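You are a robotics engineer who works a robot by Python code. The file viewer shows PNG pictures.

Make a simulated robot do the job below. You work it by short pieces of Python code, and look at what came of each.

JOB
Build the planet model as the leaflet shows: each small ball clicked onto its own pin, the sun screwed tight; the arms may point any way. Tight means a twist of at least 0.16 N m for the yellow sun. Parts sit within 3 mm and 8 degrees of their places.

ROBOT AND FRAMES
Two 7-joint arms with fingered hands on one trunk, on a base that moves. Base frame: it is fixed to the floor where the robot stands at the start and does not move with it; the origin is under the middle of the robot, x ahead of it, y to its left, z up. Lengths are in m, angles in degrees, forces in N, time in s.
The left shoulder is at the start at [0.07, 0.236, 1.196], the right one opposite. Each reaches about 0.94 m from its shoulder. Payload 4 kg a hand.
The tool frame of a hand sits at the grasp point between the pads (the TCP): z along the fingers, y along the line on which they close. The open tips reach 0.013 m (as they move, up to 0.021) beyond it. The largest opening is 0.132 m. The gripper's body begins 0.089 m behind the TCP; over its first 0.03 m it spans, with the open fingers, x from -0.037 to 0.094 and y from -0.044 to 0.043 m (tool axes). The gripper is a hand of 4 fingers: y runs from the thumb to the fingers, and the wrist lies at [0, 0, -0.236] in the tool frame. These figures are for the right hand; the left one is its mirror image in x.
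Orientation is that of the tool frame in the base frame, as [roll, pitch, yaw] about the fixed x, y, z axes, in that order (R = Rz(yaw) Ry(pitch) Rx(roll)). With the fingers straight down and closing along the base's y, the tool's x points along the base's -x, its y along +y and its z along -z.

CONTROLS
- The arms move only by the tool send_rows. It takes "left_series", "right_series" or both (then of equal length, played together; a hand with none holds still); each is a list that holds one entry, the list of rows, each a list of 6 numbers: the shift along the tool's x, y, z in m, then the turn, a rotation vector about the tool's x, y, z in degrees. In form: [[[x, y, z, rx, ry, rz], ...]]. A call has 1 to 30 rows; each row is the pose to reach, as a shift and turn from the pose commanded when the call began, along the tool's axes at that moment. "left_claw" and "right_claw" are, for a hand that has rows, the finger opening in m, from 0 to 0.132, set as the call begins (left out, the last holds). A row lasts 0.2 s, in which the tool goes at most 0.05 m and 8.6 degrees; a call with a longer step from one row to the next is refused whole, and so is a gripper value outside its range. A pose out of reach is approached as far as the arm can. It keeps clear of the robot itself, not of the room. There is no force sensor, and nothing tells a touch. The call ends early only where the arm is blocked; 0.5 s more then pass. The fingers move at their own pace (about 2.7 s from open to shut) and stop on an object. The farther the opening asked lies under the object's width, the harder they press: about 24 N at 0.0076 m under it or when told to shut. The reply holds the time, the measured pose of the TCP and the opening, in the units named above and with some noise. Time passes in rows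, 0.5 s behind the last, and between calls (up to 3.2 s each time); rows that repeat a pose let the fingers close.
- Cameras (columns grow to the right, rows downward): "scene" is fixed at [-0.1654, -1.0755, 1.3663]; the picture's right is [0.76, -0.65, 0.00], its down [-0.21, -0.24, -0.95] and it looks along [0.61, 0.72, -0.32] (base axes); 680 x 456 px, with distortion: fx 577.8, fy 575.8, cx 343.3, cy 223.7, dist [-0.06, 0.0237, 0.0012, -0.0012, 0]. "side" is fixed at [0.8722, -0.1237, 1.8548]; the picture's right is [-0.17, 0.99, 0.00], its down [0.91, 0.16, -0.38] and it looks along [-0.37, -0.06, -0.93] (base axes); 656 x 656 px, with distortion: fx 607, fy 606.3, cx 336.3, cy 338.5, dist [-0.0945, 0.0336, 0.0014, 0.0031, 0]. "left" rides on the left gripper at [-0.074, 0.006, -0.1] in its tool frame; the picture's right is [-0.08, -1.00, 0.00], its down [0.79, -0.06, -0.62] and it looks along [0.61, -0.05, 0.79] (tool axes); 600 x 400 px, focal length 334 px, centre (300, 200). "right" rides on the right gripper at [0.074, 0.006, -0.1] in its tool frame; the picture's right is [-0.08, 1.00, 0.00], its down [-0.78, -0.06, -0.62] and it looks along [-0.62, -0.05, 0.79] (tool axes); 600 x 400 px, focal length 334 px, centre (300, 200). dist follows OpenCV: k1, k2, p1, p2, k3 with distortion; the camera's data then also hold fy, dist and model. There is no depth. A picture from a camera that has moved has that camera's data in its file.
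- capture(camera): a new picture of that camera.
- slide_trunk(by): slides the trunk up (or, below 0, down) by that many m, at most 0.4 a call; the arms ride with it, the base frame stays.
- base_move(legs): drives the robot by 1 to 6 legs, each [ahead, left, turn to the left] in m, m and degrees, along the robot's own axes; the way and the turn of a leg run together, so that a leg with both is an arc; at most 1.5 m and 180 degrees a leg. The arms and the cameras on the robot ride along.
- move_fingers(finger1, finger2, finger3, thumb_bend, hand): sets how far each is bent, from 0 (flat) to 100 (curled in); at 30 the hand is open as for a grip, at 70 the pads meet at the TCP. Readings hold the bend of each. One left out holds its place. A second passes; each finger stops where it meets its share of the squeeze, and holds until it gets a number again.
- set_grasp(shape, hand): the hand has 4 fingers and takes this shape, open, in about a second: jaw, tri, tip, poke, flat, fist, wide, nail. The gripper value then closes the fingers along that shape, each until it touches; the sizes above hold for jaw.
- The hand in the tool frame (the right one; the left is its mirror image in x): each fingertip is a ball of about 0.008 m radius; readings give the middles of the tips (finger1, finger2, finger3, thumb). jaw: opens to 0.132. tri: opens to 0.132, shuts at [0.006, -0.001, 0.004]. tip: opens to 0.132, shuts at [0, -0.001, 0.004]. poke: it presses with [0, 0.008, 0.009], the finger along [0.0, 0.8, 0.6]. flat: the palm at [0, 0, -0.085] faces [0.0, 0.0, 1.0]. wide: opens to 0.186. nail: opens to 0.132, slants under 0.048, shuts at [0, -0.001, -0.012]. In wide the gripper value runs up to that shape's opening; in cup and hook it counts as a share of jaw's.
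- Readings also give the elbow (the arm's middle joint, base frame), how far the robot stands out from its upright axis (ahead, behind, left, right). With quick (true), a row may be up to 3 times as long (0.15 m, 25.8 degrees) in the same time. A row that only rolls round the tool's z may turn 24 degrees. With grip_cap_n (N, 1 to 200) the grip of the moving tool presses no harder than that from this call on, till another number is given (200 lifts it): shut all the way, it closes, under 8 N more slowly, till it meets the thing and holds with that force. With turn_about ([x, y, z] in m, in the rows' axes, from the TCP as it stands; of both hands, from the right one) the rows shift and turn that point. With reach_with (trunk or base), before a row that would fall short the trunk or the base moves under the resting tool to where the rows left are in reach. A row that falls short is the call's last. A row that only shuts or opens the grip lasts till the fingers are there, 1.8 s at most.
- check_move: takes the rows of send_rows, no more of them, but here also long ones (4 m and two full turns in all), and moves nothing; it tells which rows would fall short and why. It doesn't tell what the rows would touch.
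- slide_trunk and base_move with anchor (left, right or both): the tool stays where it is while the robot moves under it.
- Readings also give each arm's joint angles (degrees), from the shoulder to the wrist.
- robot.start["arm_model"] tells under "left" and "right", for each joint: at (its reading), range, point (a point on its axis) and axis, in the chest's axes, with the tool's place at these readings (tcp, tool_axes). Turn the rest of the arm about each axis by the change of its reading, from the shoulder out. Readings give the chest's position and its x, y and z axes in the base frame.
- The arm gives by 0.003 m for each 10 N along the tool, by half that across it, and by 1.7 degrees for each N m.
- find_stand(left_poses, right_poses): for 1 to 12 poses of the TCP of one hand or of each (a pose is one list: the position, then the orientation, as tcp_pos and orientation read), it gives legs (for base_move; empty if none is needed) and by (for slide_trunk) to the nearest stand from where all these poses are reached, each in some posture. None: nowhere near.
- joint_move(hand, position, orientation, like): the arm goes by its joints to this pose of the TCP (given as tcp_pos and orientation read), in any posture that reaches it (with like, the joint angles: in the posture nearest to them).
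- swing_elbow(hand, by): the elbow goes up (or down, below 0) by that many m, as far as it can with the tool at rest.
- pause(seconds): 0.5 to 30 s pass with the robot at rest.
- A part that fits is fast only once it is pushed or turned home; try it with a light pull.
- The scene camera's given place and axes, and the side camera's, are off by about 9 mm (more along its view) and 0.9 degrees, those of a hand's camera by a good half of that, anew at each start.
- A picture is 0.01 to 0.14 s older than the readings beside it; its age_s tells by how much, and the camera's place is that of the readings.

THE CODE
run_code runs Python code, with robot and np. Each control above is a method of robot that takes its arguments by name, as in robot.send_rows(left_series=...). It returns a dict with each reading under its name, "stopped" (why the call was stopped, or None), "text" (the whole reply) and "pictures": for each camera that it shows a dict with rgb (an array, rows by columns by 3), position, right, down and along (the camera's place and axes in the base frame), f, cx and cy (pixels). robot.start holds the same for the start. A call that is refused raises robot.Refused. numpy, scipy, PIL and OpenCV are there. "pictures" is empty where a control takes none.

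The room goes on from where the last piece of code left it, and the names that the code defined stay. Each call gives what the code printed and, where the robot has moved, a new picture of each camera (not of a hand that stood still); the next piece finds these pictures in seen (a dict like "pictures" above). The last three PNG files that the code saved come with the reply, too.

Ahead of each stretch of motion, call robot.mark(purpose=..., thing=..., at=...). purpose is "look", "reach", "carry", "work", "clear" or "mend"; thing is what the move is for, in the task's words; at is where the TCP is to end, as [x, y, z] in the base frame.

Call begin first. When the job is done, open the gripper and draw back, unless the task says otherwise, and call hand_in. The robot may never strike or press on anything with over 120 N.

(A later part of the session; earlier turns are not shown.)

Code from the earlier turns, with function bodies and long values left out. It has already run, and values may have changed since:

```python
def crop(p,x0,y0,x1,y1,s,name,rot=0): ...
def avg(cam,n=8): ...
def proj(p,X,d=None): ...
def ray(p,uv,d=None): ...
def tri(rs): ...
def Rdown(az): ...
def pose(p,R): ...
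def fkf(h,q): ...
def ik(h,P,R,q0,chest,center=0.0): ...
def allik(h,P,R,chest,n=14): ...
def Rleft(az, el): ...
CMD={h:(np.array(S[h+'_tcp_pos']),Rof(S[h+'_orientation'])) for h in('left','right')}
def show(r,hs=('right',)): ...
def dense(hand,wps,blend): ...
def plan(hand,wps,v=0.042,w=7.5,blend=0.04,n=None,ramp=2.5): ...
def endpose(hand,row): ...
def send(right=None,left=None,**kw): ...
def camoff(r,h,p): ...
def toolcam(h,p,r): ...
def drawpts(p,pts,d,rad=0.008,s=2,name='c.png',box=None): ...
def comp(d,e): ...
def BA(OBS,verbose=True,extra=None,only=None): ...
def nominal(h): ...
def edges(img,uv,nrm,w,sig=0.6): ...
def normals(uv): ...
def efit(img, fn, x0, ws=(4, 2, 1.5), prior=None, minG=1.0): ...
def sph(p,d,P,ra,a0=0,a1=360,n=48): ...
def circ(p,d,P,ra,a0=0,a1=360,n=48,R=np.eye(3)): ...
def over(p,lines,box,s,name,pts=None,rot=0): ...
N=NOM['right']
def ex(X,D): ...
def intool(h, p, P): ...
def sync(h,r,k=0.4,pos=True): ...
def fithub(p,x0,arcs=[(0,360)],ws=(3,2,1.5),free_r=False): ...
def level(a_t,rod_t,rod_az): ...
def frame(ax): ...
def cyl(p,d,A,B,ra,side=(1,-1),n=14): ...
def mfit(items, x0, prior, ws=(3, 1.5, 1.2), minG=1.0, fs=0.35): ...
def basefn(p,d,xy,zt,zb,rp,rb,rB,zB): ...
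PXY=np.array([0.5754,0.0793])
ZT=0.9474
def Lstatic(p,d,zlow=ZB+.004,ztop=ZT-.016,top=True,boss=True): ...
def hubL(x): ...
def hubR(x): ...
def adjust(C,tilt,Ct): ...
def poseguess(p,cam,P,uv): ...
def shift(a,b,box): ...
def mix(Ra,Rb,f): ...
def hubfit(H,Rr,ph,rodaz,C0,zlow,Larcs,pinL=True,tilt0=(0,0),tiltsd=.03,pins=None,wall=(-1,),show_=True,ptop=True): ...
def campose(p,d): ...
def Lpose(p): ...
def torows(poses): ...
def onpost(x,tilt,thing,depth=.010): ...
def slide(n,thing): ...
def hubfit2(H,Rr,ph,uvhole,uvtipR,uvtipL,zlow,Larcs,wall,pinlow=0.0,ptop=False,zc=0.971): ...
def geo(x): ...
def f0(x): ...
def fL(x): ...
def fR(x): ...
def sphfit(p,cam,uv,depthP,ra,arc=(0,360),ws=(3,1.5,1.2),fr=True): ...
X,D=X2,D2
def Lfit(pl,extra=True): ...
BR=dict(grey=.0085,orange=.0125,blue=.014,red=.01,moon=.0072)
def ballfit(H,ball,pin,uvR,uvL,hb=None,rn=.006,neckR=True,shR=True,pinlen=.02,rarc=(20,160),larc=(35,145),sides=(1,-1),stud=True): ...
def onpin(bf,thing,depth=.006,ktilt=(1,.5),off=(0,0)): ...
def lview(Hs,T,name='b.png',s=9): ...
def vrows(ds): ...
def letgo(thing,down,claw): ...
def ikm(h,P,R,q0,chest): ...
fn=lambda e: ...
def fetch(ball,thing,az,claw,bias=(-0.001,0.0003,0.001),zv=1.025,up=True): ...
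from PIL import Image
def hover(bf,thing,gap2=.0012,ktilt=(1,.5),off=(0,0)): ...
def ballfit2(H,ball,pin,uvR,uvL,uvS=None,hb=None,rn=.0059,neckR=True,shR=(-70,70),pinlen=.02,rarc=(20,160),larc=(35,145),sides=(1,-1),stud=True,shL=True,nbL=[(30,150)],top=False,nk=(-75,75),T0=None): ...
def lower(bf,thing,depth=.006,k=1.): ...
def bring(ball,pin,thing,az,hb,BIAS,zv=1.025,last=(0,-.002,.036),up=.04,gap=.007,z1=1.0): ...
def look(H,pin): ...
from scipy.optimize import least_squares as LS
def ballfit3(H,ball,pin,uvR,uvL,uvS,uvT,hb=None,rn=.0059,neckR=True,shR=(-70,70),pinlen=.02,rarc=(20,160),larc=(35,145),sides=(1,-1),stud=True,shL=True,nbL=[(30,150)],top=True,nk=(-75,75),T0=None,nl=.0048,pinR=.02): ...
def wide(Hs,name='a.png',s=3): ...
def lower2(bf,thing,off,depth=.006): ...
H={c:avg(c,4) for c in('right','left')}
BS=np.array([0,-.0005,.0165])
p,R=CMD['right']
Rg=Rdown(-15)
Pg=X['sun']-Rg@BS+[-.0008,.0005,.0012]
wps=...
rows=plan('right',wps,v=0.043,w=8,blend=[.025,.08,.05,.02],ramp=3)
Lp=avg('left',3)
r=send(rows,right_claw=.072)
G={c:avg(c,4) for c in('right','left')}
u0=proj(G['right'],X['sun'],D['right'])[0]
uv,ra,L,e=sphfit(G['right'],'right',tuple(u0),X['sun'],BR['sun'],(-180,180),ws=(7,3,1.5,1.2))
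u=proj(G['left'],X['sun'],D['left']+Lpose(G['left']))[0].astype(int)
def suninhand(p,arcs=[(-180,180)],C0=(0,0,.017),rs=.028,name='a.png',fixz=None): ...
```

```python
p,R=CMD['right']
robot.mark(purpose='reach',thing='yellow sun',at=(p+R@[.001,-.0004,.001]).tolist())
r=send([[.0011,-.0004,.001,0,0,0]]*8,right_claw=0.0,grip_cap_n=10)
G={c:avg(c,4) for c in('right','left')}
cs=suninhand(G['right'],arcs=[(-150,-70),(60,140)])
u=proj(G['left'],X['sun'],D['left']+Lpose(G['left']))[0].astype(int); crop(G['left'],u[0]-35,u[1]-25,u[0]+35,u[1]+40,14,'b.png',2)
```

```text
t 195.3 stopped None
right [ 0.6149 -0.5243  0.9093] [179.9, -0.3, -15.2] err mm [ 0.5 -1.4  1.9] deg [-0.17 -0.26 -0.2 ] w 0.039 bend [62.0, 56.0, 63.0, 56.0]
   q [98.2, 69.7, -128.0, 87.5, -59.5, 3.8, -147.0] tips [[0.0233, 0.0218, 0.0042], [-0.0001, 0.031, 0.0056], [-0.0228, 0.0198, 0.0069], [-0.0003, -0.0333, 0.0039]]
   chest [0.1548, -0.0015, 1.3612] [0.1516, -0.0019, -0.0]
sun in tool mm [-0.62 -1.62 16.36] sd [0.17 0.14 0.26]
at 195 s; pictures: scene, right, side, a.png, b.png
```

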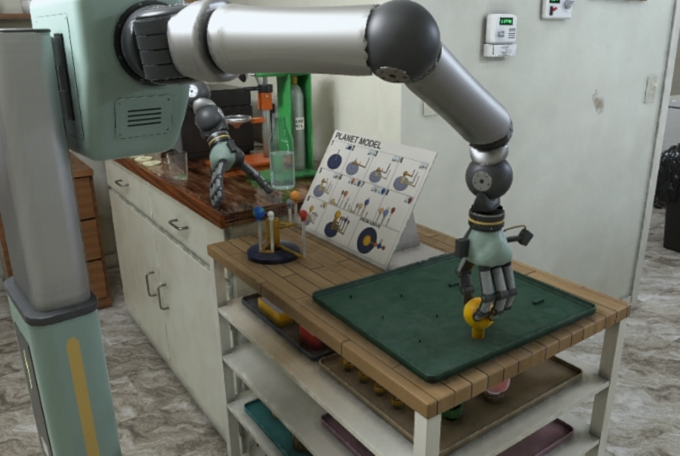

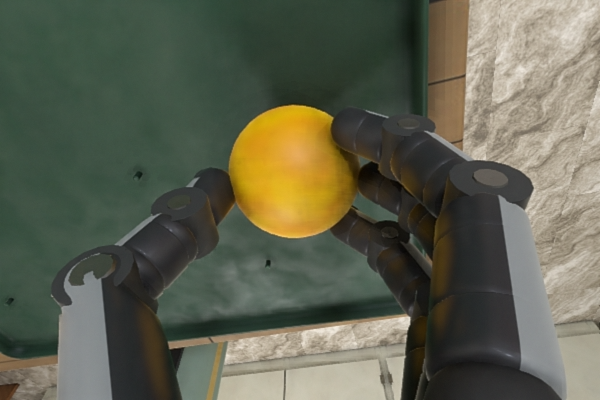

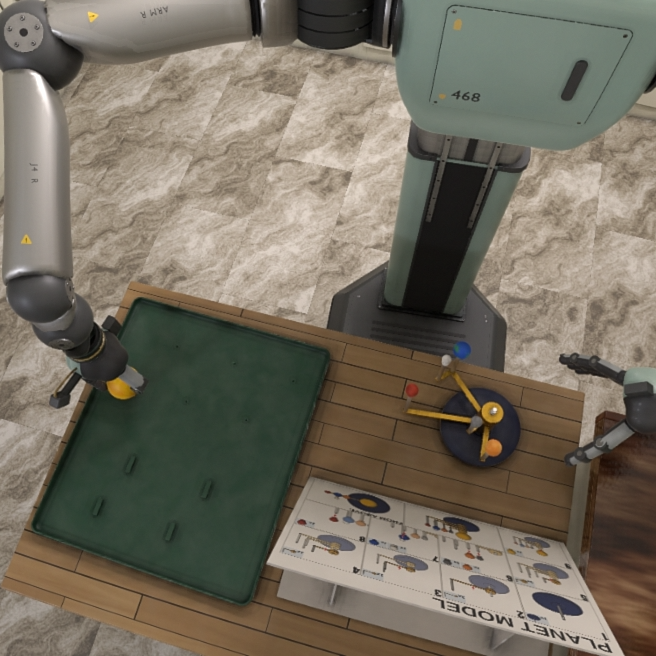

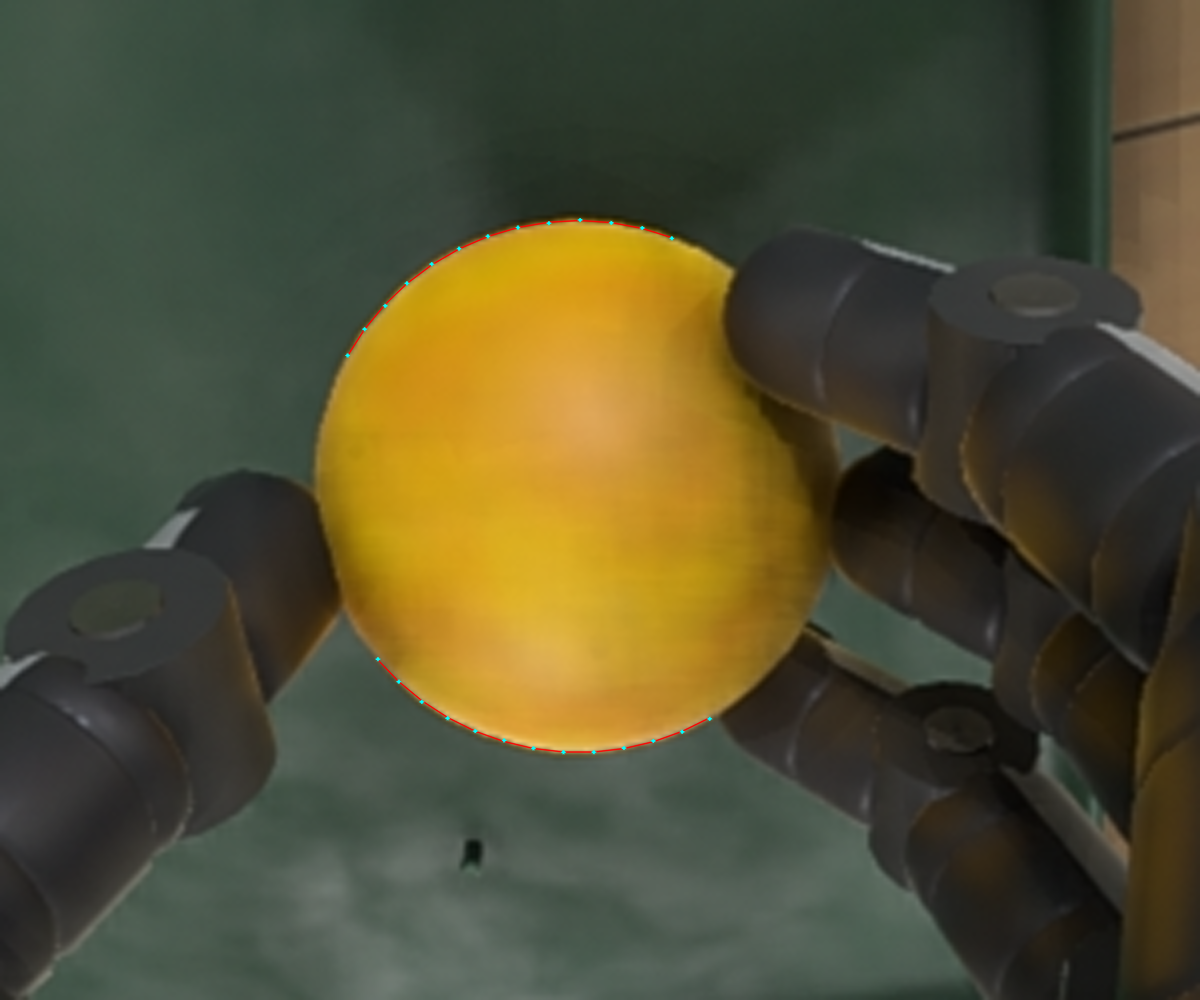

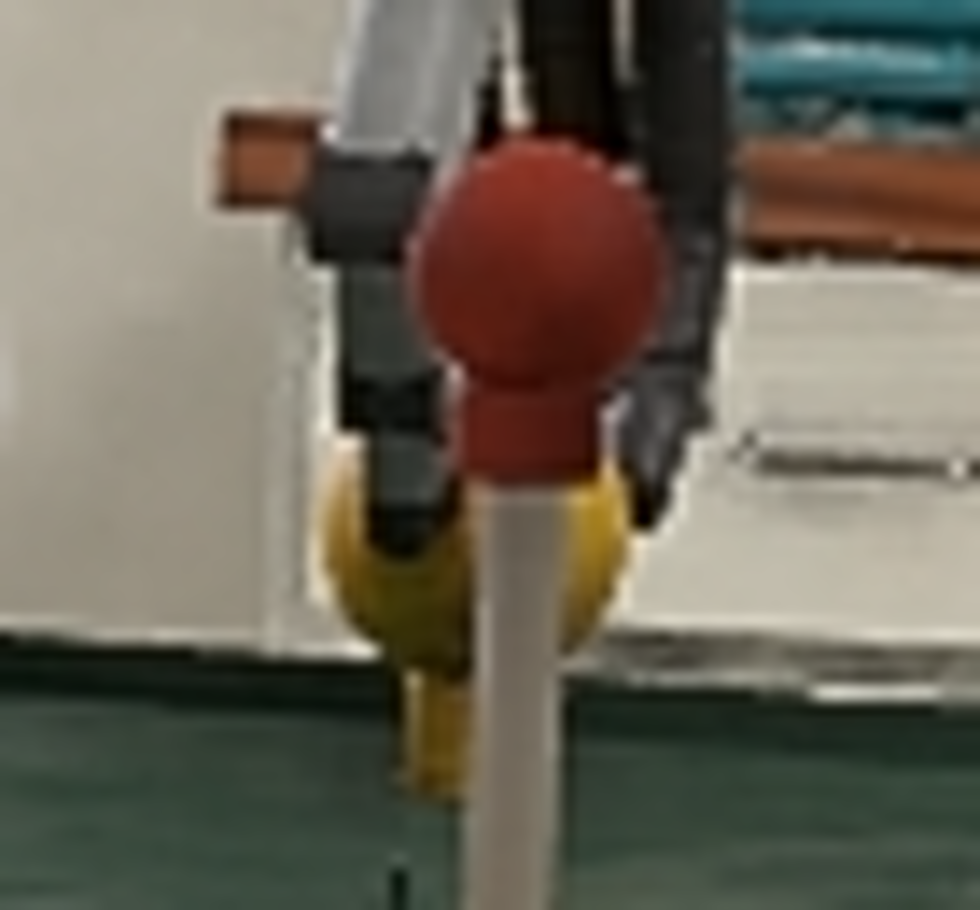

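```python
p0,R0=CMD['right']; Rp=Rdown(72)
Ph=np.r_[PXY,ZT+.008+.0465]-Rp@cs+[-.003,.001,.002]
m1=np.r_[(p0+(Ph-p0)*.25)[:2],1.025]; m2=np.r_[(p0+(Ph-p0)*.62)[:2],1.075]
wps=[(p0+[0,0,.05],R0),(m1,mix(R0,Rp,.28)),(m2,mix(R0,Rp,.72)),(Ph+[0,-.001,.058],Rp),(Ph,Rp)]
rows=plan('right',wps,v=.038,blend=[.025,.08,.06,.03],ramp=3.5)
t=robot.check_move(right_series=[rows])['text']; print(len(rows),t.split('\n')[0]); assert t.startswith('every')
P=np.array([p0+R0@np.array(q[:3]) for q in rows]); print(np.round(P,3))
assert all(q[2]>1.066 for q in P if -.1<q[1]<.05)
robot.mark(purpose='carry',thing='yellow sun',at=Ph.tolist())
r=send(rows)
H={c:avg(c,4) for c in('right','left')}
cs=suninhand(H['right'],arcs=[(-150,-70),(60,140)])
uP=proj(H['left'],np.r_[PXY,ZT],D['left']+Lpose(H['left']))[0].astype(int); print(uP)
crop(H['left'],uP[0]-70,uP[1]-50,uP[0]+70,uP[1]+130,6,'b.png',2)
```

```text
23 every row is in reach
[[ 0.614 -0.523  0.913]
 [ 0.614 -0.523  0.928]
 [ 0.614 -0.517  0.953]
 [ 0.612 -0.488  0.973]
 [ 0.61  -0.454  0.988]
 [ 0.608 -0.421  1.003]
 [ 0.605 -0.387  1.016]
 [ 0.603 -0.352  1.027]
 [ 0.601 -0.317  1.037]
 [ 0.598 -0.282  1.045]
 [ 0.596 -0.246  1.053]
 [ 0.594 -0.211  1.061]
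 [ 0.591 -0.175  1.068]
 [ 0.589 -0.139  1.073]
 [ 0.586 -0.103  1.075]
 [ 0.584 -0.066  1.076]
 [ 0.581 -0.03   1.077]
 [ 0.579  0.007  1.077]
 [ 0.577  0.043  1.078]
 [ 0.574  0.076  1.066]
 [ 0.574  0.08   1.041]
 [ 0.574  0.08   1.025]
 [ 0.574  0.08   1.02 ]]
t 201.1 stopped None
right [0.5771 0.0792 1.019 ] [179.9, 0.0, 71.9] err mm [ 3.  -1.2 -1.3] deg [-0.03 -0.1  -0.1 ] w 0.0382 bend [62.0, 56.0, 63.0, 57.0]
   q [105.1, -3.2, -110.9, 99.2, -66.2, 11.2, -149.9] tips [[0.0233, 0.0218, 0.0042], [-0.0001, 0.031, 0.0056], [-0.0234, 0.02, 0.0047], [0.0003, -0.0326, 0.0039]]
   chest [0.1548, 0.0013, 1.3594] [0.1516, -0.0019, -0.0]
sun in tool mm [-0.65 -0.24 16.23] sd [0.19 0.14 0.27]
[314 192]
at 201 s; pictures: scene, right, side, a.png, b.png
```

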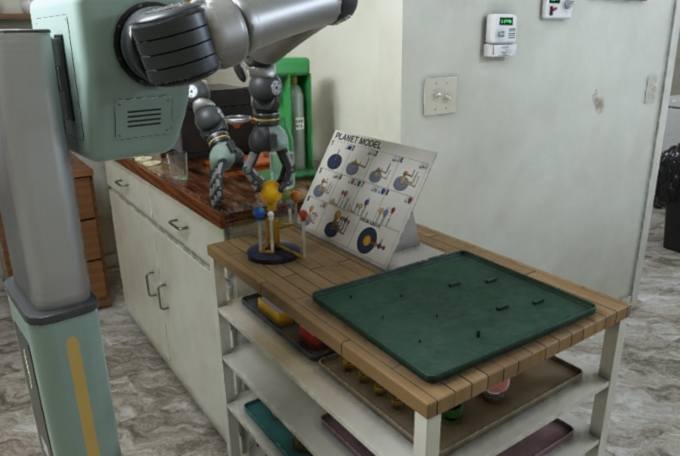

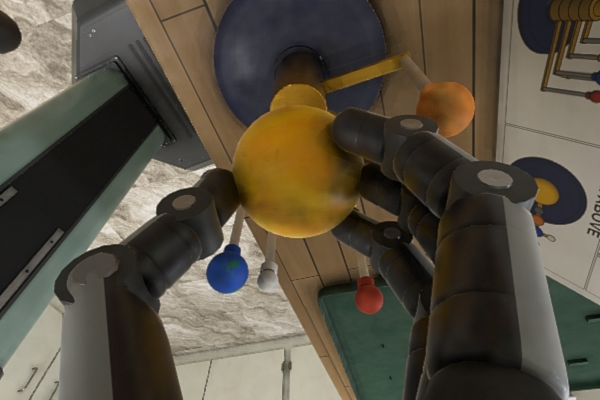

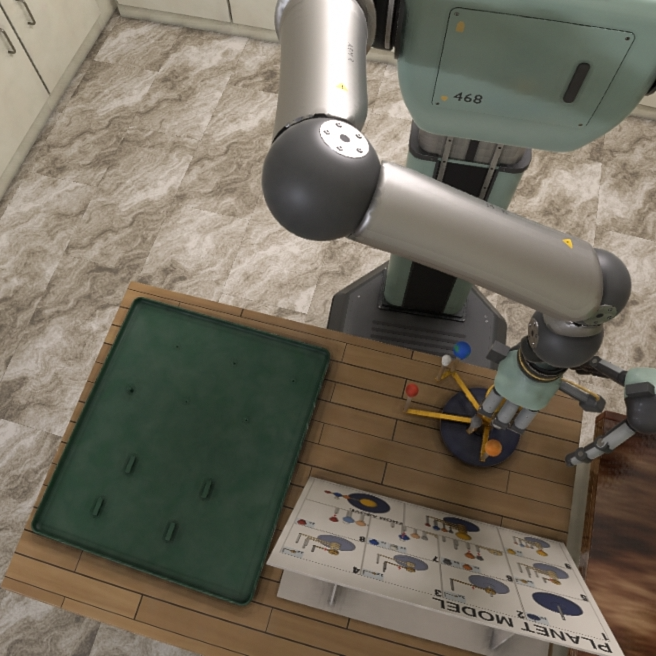

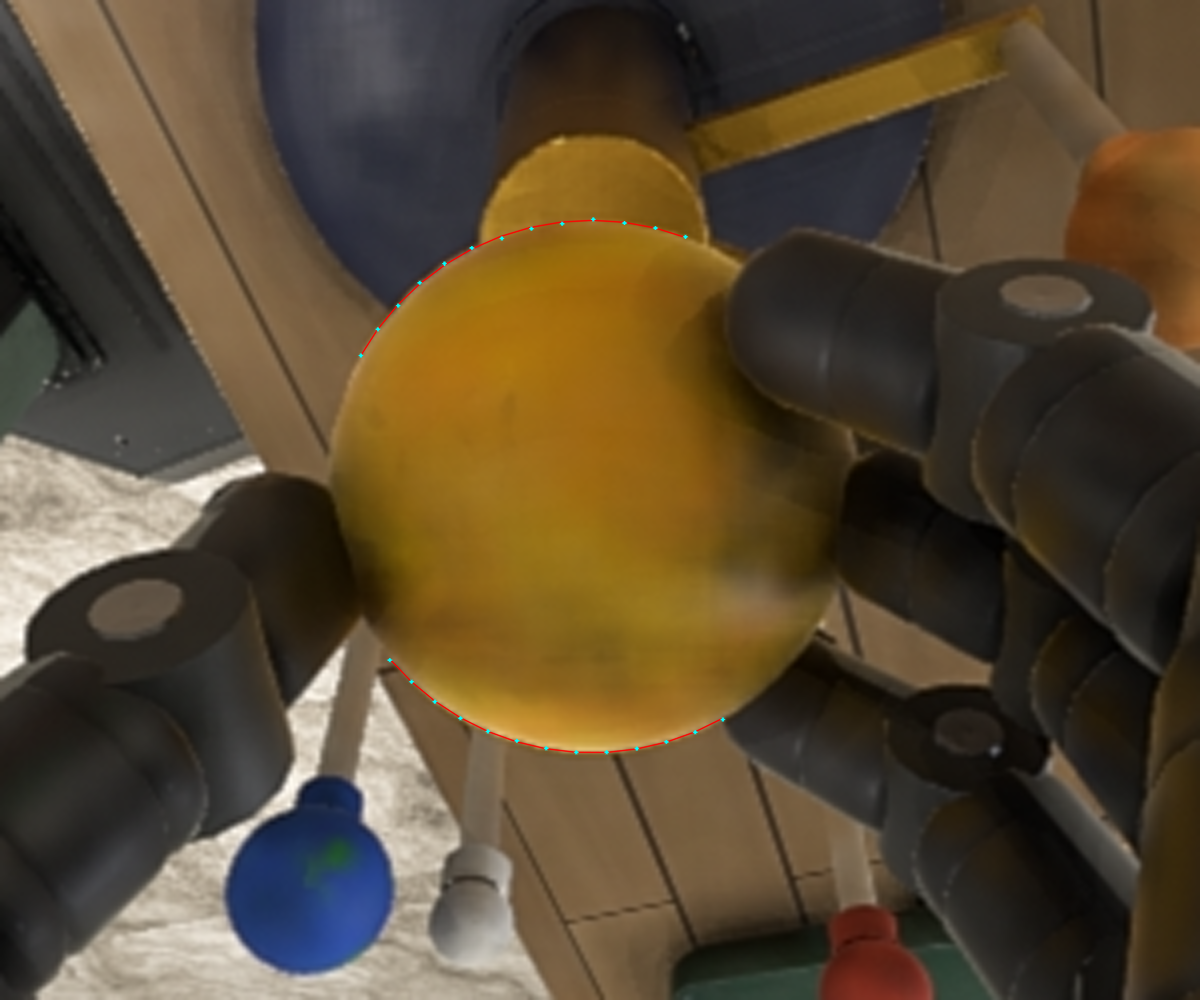

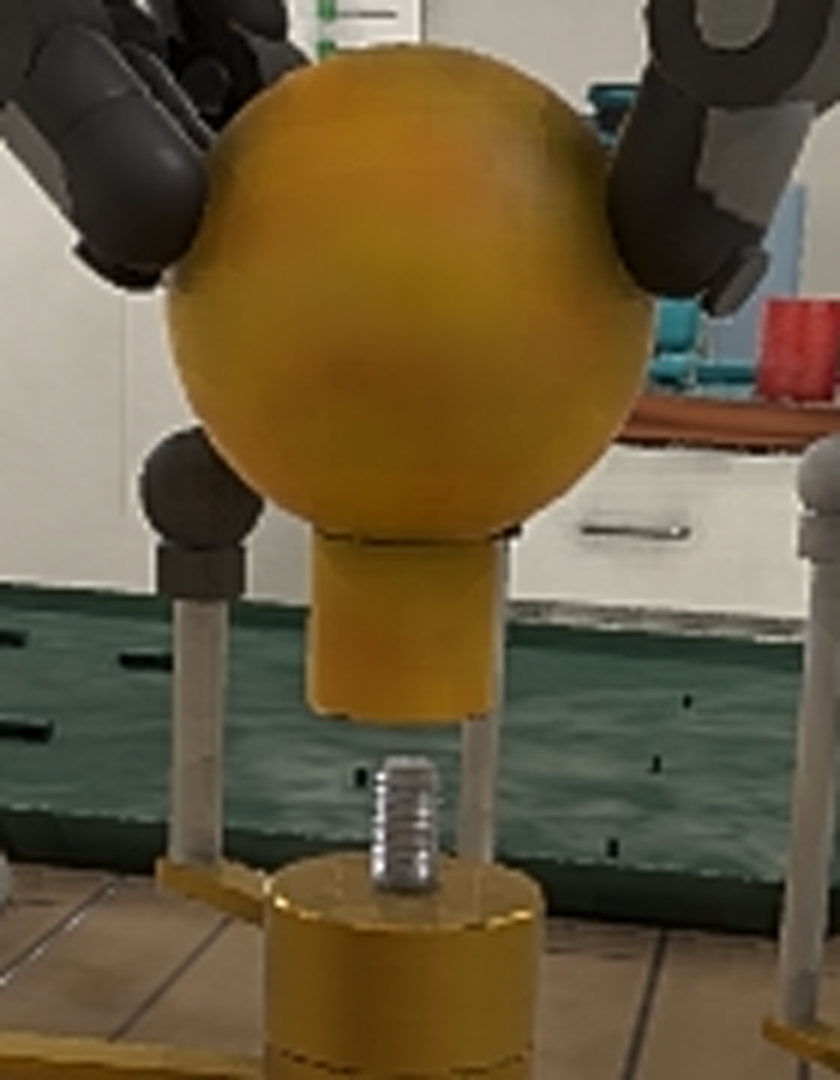

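```python
def sunfit(H,uvC,uvT,uvH,post=True,larcs=[(55,125),(195,235),(-45,-15)],rarcs=[(-150,-70),(60,140)],harc=(-70,70),nbarc=[(20,160)],hubL=True):
    pL,pR=H['left'],H['right']; caz=np.degrees(np.arctan2(CMD['right'][1][1,0],CMD['right'][1][0,0]))
    dL0=D['left']+Lpose(pL); P=np.r_[PXY,ZT]; z=np.array([0,0,1.]); ZH=.9322; RH=.0163
    eL=LS(lambda e:np.r_[proj(pL,np.r_[PXY[0],PXY[1]+RH,ZH],dL0+np.r_[e,0,0,0])[0]-uvT,e*10],np.zeros(3)).x
    S=np.r_[PXY+RH*np.array([np.cos(np.radians(caz)),np.sin(np.radians(caz))]),ZH]
    eR=LS(lambda e:np.r_[proj(pR,S,D['right']+np.r_[e,0,0,0])[0]-uvH,e*10],np.zeros(3)).x
    uS=proj(N,cs,D['right'])[0]
    C0=tri([ray(pR,uS,D['right']+np.r_[eR,0,0,0]),ray(pL,uvC,dL0+np.r_[eL,0,0,0])])
    # x: eR3,eL3,C3,tilt2,hub xy,zh,rh,rs,hb,rn
    def fL(x):
        d=dL0+np.r_[x[3:6],0,0,0]; C=x[6:9]; F=frame([x[9],x[10],1]); a=F[:,2]; Hh=np.r_[PXY+x[11:13],x[13]]; rh,rs,hb,rn=x[14:18]
        L=[sph(pL,d,C,rs,*q,n=int((q[1]-q[0])/3)) for q in larcs]+cyl(pL,d,C-a*(hb-.002),C-a*(hb-.018),rn,n=14)+[circ(pL,d,C-a*hb,rn,*q,max(4,int((q[1]-q[0])/6)),F) for q in nbarc]
        if post: L+=cyl(pL,d,P-z*.002,P-z*.008,.004,n=8)+[circ(pL,d,P,.003,-130,-50,5)]
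        L+=cyl(pL,d,Hh-z*.004,Hh-z*.016,rh,n=12)
        if hubL: L+=[circ(pL,d,Hh,rh,-165,-120,8),circ(pL,d,Hh,rh,-50,-15,6)]
        return L
    def fR(x):
        d=D['right']+np.r_[x[:3],0,0,0]; C=x[6:9]; Hh=np.r_[PXY+x[11:13],x[13]]; rh,rs,hb,rn=x[14:18]
        return [sph(pR,d,C,rs,*q,n=int((q[1]-q[0])/4)) for q in rarcs]+[circ(pR,d,Hh,rh,caz+harc[0],caz+harc[1],24)]+cyl(pR,d,Hh-z*.008,Hh-z*.05,rh,n=10)
    x0=np.r_[eR,eL,C0,0,0,0,0,ZH,RH,.028,.0465,.011]
    pri=np.array([.0015]*6+[.003]*3+[.06]*2+[.0003]*2+[.0007,.0003,.0002,.001,.0005])
    x,sd,E=mfit([(pL,fL),(pR,fR)],x0,pri,ws=(4,2,1.2,1.))
    C=x[6:9]; a=frame([x[9],x[10],1])[:,2]; B=C-a*x[16]
    print('C',C,'socket off mm',np.round((B-P)*1000,2),'tilt',np.round(np.degrees(x[9:11]),1),'sd',np.round(np.degrees(sd[9:11]),1),'C sd',np.round(sd[6:9]*1000,2),'hub',np.round(x[11:13]*1000,2),'dims',x[13:18],'eR',np.round(x[:3]*1000,1),'eL',np.round(x[3:6]*1000,1))
    over(pL,fL(x),(uP[0]-60,uP[1]-45,uP[0]+60,uP[1]+130),6,'b.png',E[0],2); over(pR,fR(x),(210,30,390,250),5,'a.png',E[1])
    return dict(C=C,a=a,B=B,T=P,x=x,dL=dL0+np.r_[x[3:6],0,0,0])
sf=sunfit(H,(384-412/6,322-297/6),(384-403/6,322-930/6),(298.5,84))
```

```text
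C [0.5766 0.0812 1.0016] socket off mm [0.54 2.2  7.79] tilt [ 0.8 -0.3] sd [0.3 2. ] C sd [0.17 0.35 0.31] hub [0.15 0.04] dims [0.9317 0.0168 0.0278 0.0465 0.0116] eR [ 0.5 -2.8  0.1] eL [-0.8 -1.8 -1.3]
at 201 s; pictures: b.png, a.png
```

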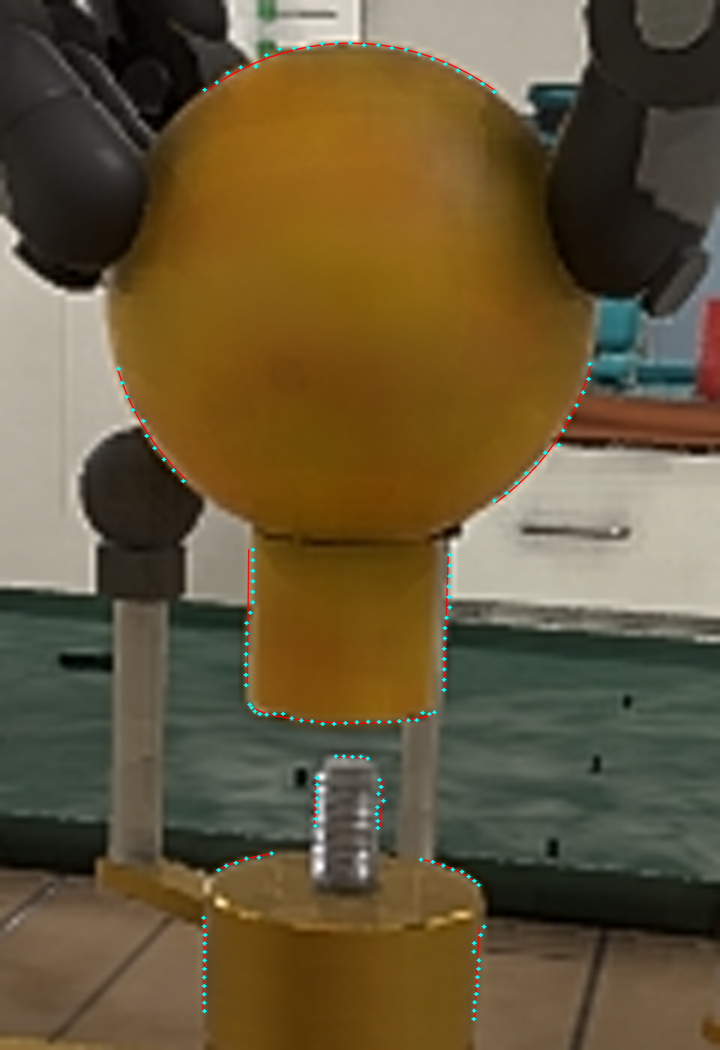

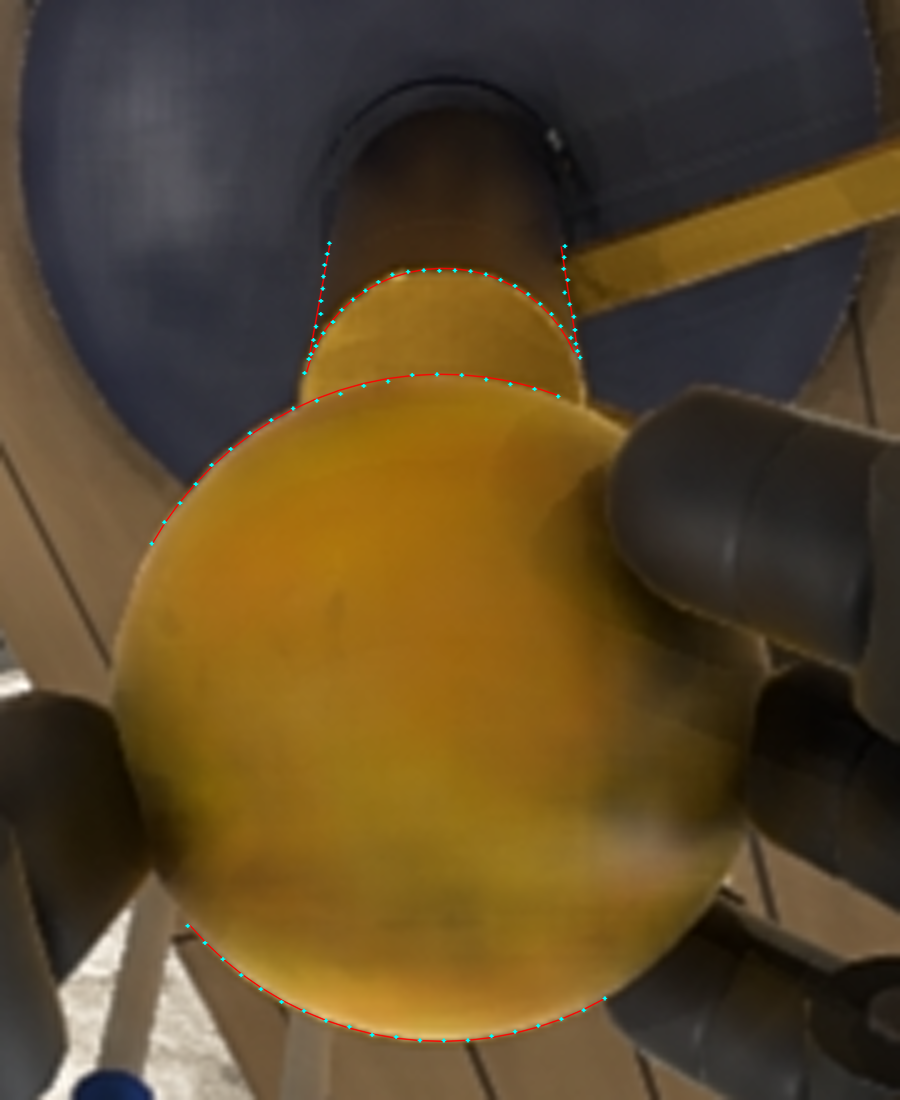

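```python
def yel(p):
    q=dict(p); a=np.asarray(p['rgb'],float); y=np.clip((a[...,0]+a[...,1])/2-a[...,2],0,255)*1.6
    q['rgb']=np.repeat(y[...,None],3,2).astype(np.asarray(p['rgb']).dtype); return q
pL=yel(H['left']); x=sf['x']; d=sf['dL']
def fL(v):
    C=np.array([v[0],x[7],v[1]]); F=frame([v[2],v[3],1]); a=F[:,2]
    return [sph(pL,d,C,v[4],*q,n=int((q[1]-q[0])/3)) for q in [(55,125),(195,235),(-45,-15)]]+cyl(pL,d,C-a*(v[5]-.002),C-a*(v[5]-.018),v[6],n=14)+[circ(pL,d,C-a*v[5],v[6],20,160,24,F)]
v,sd,E=mfit([(pL,fL)],np.r_[x[6],x[8],0,0,.0278,.0465,.011],np.array([.002,.002,.06,.06,.0003,.001,.0005]),ws=(2,1.2,1.))
print(v,np.degrees(v[2:4]),np.degrees(sd[2:4]),'socket x off',(v[0]-v[2]*v[5]-PXY[0])*1000)
over(pL,fL(v),(uP[0]-60,uP[1]-45,uP[0]+60,uP[1]+130),6,'b.png',E[0],2)
Sc=avg('scene',8); C=sf['C']; u=proj(Sc,C,D['scene'])[0].astype(int)
L=[sph(Sc,D['scene'],C,.028,-180,180,n=40)]+cyl(Sc,D['scene'],C-[0,0,.026],C-[0,0,.0465],.011,n=3)+cyl(Sc,D['scene'],np.r_[PXY,ZT],np.r_[PXY,.932],.004,n=3)+cyl(Sc,D['scene'],np.r_[PXY,.932],np.r_[PXY,.86],.0165,n=3)
Image.fromarray(np.hstack([over(Sc,l,(u[0]-22,u[1]-18,u[0]+22,u[1]+50),14,None) for l in ([],L)])).save('a.png')
```

```text
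[0.5769 1.0016 0.0065 0.0201 0.0276 0.0467 0.0109] [0.37   1.1527] [0.3005 1.8908] socket x off 1.221814971035684
at 201 s; pictures: b.png, a.png
```

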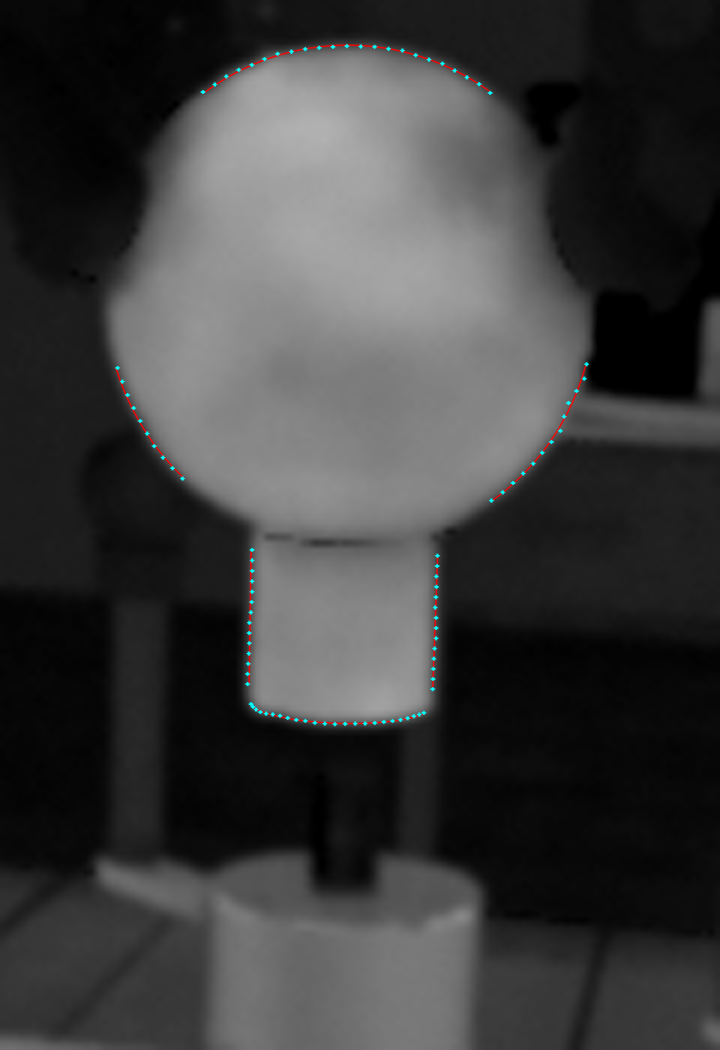

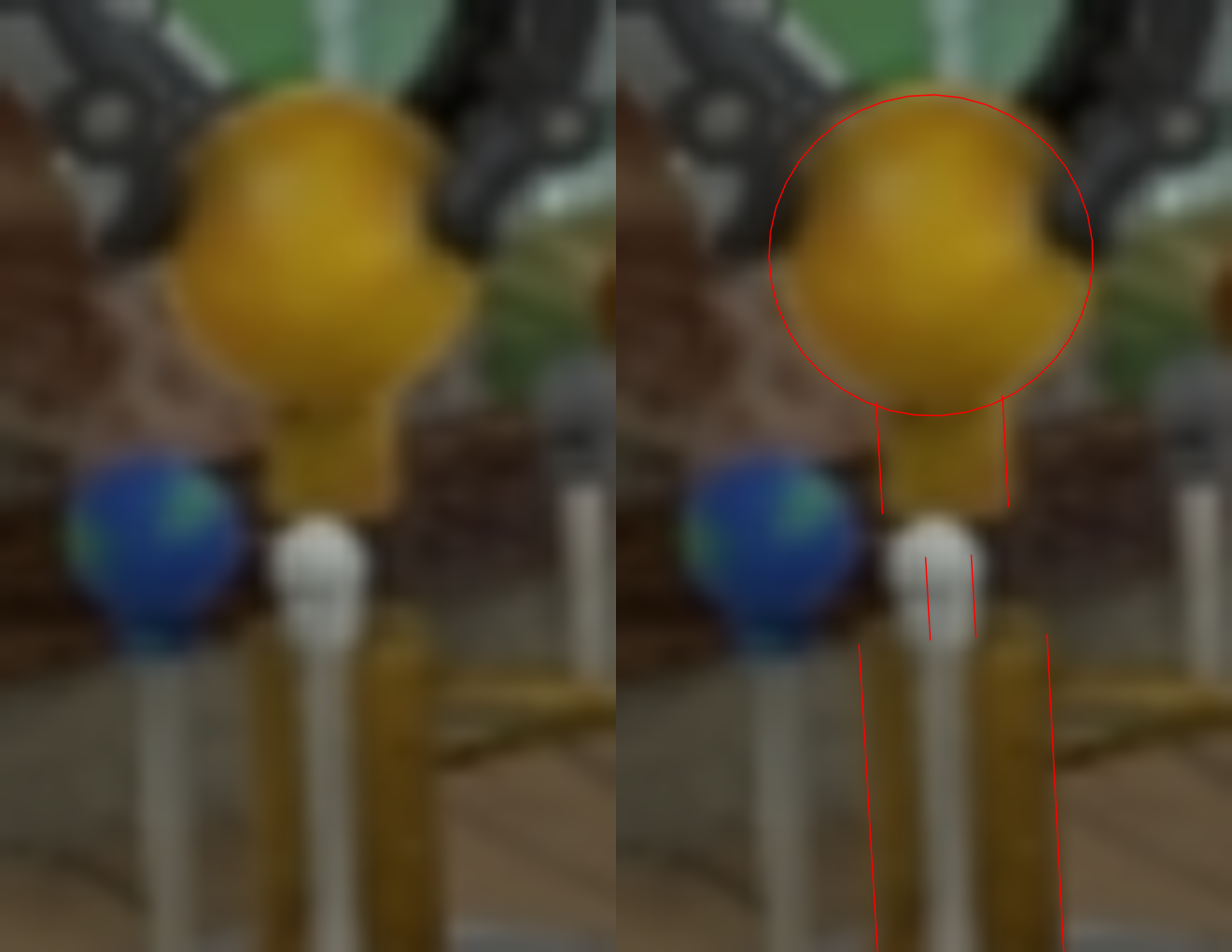

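```python
p,R=CMD['right']; xy=np.array([-.0012,-.0019,0])
poses=[(p+xy+[0,0,-z],R) for z in (.003,.0065,.009,.0115)]
robot.mark(purpose='carry',thing='yellow sun',at=poses[-1][0].tolist())
r=send(torows(poses))
H1={c:avg(c,4) for c in('right','left')}
cs1=suninhand(H1['right'],arcs=[(-150,-70),(60,140)],C0=cs)
def sview(Hs,name='b.png',s=5):
    Image.fromarray(np.hstack([over(q['left'],[],(uP[0]-60,uP[1]-45,uP[0]+70,uP[1]+130),s,None,rot=2) for q in Hs])).save(name)
def sunL(p,z0,show=None):
    pL=yel(p); d=sf['dL']; y=PXY[1]
    def fL(v):
        C=np.array([v[0],y,v[1]]); F=frame([v[2],0,1]); a=F[:,2]
        return [sph(pL,d,C,.0276,*q,n=int((q[1]-q[0])/3)) for q in [(200,240),(-60,-20)]]+cyl(pL,d,C-a*(.0467-.004),C-a*(.0467-.018),.0109,n=14)
    v,sd,E=mfit([(pL,fL)],np.r_[PXY[0],z0,0],np.array([.003,.004,.06]),ws=(7,4,2,1.2,1.))
    print('sun x off mm %.2f  neck bottom z %.4f (below post top %.2f mm) tilt x %.1f'%((v[0]-PXY[0])*1000,v[1]-.0467,(ZT-v[1]+.0467)*1000,np.degrees(v[2])))
    if show: over(pL,fL(v),(uP[0]-60,uP[1]-45,uP[0]+60,uP[1]+130),5,show,E[0],2)
    return v
sunL(H['left'],1.0016); v=sunL(H1['left'],.991)
sview([H,H1])
```

```text
t 202.2 stopped None
right [0.5731 0.0779 1.0082] [179.9, 0.0, 71.9] err mm [ 0.2 -0.6 -0.6] deg [-0.03 -0.1  -0.1 ] w 0.0382 bend [62.0, 56.0, 63.0, 57.0]
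   q [104.0, -3.1, -111.8, 99.4, -65.5, 10.0, -149.9] tips [[0.0233, 0.0218, 0.0042], [-0.0001, 0.031, 0.0056], [-0.0234, 0.02, 0.0047], [0.0003, -0.0326, 0.0039]]
   chest [0.1548, 0.0015, 1.3594] [0.1516, -0.0019, -0.0]
sun in tool mm [-0.42 -0.18 16.1 ] sd [0.18 0.14 0.26]
sun x off mm 1.72  neck bottom z 0.9546 (below post top -7.19 mm) tilt x 0.5
sun x off mm -0.24  neck bottom z 0.9442 (below post top 3.16 mm) tilt x 0.3
at 202 s; pictures: scene, right, side, a.png, b.png
```

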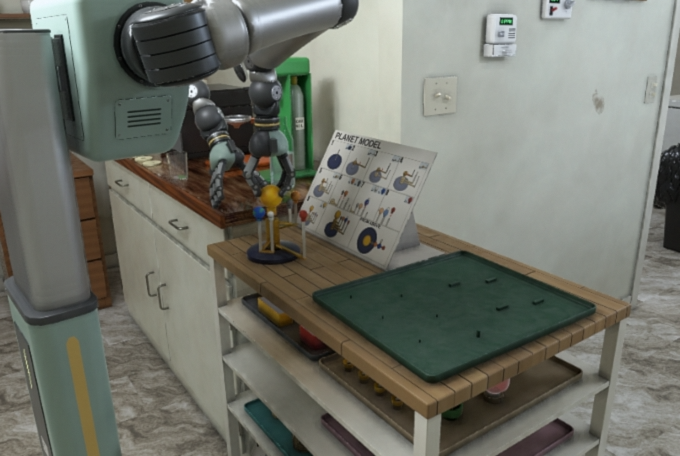

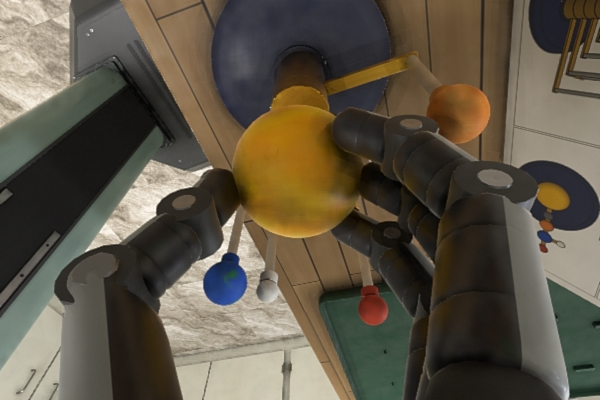

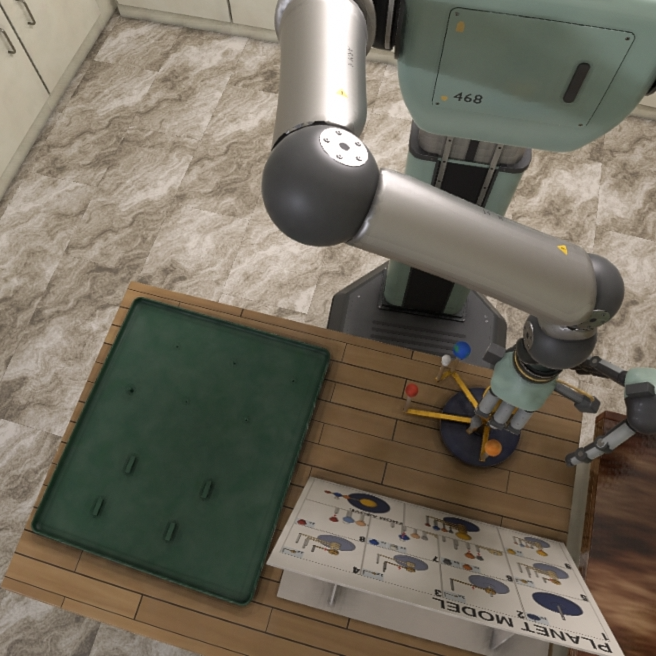

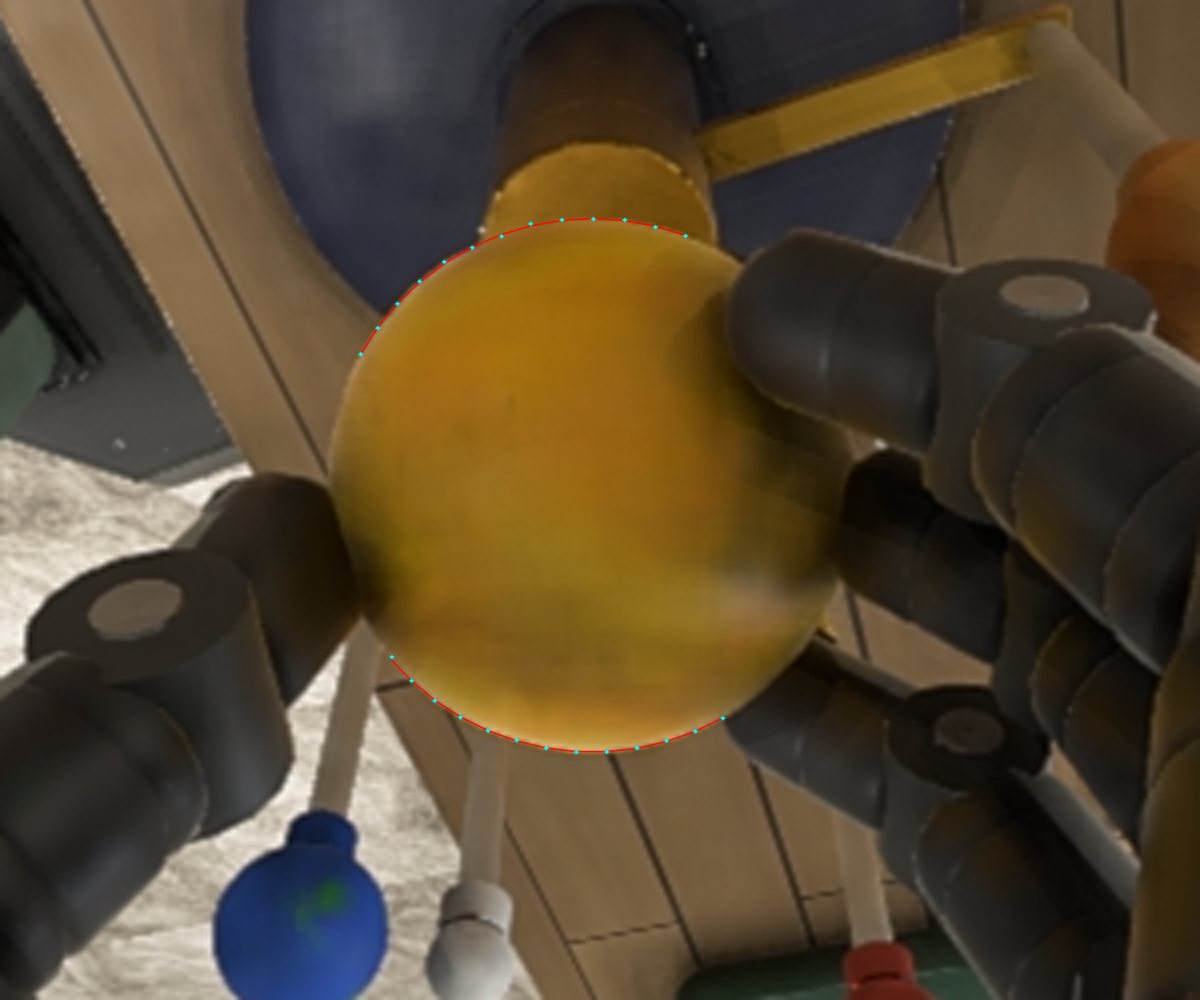

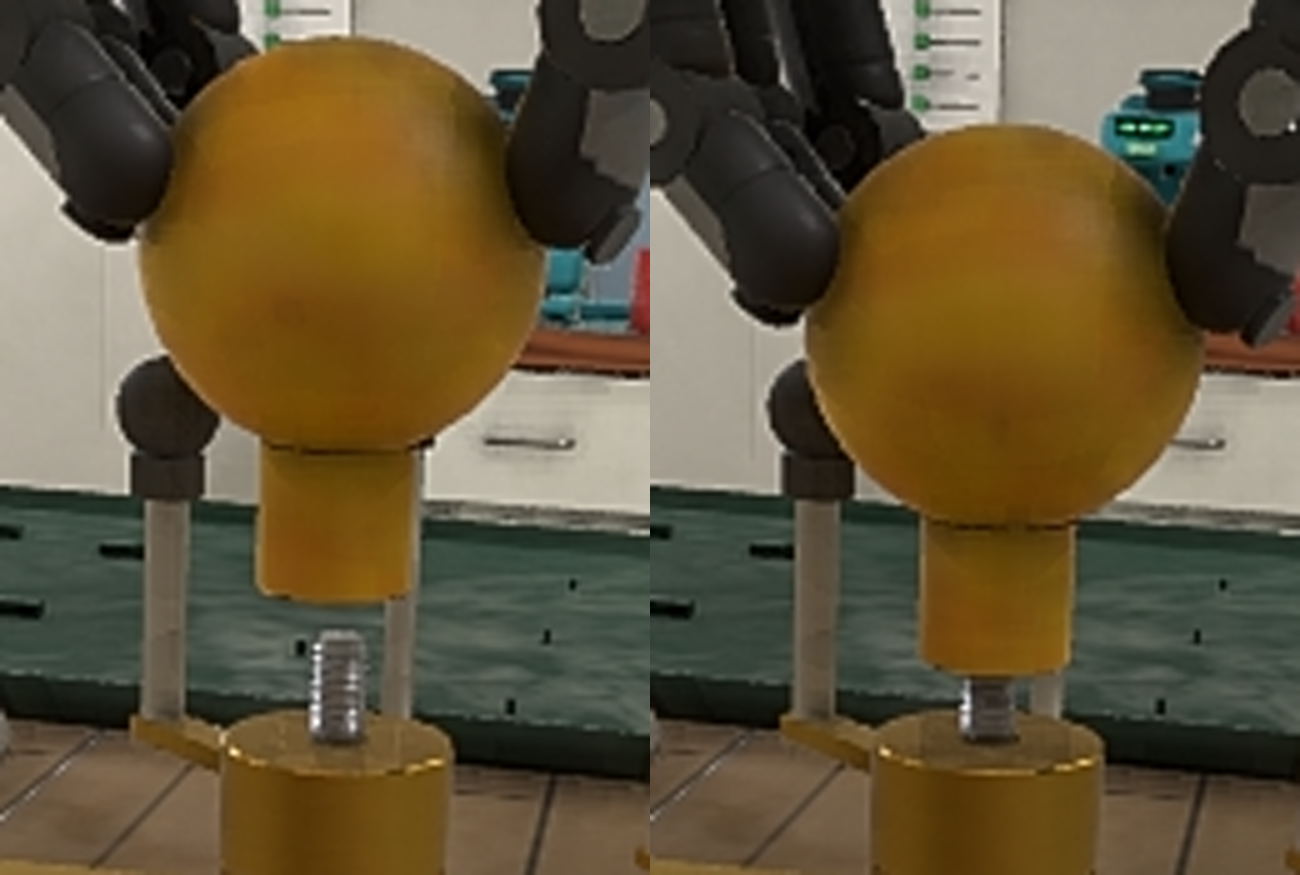

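```python
p,R=CMD['right']
poses=[(p+[.0007,0,-z],R) for z in (.0015,.003,.004)]
robot.mark(purpose='carry',thing='yellow sun',at=poses[-1][0].tolist())
r=send(torows(poses))
H2={c:avg(c,4) for c in('right','left')}
cs2=suninhand(H2['right'],arcs=[(-150,-70),(60,140)],C0=cs,name=None)
v=sunL(H2['left'],.989)
sview([H1,H2])
```

```text
t 203.3 stopped None
right [0.5759 0.0774 1.0042] [180.0, 0.0, 71.9] err mm [ 2.3 -1.1 -0.6] deg [-0.  -0.  -0.1] w 0.0382 bend [62.0, 56.0, 63.0, 57.0]
   q [103.6, -3.2, -112.2, 99.0, -65.3, 9.7, -150.2] tips [[0.0233, 0.0218, 0.0042], [0.0003, 0.0303, 0.0052], [-0.0234, 0.02, 0.0047], [0.0003, -0.0326, 0.0039]]
   chest [0.1547, 0.0015, 1.3594] [0.1516, -0.0019, -0.0]
sun in tool mm [-0.37 -0.3  16.16] sd [0.17 0.14 0.26]
sun x off mm 0.40  neck bottom z 0.9397 (below post top 7.67 mm) tilt x 0.5
at 203 s; pictures: scene, right, side, b.png
```

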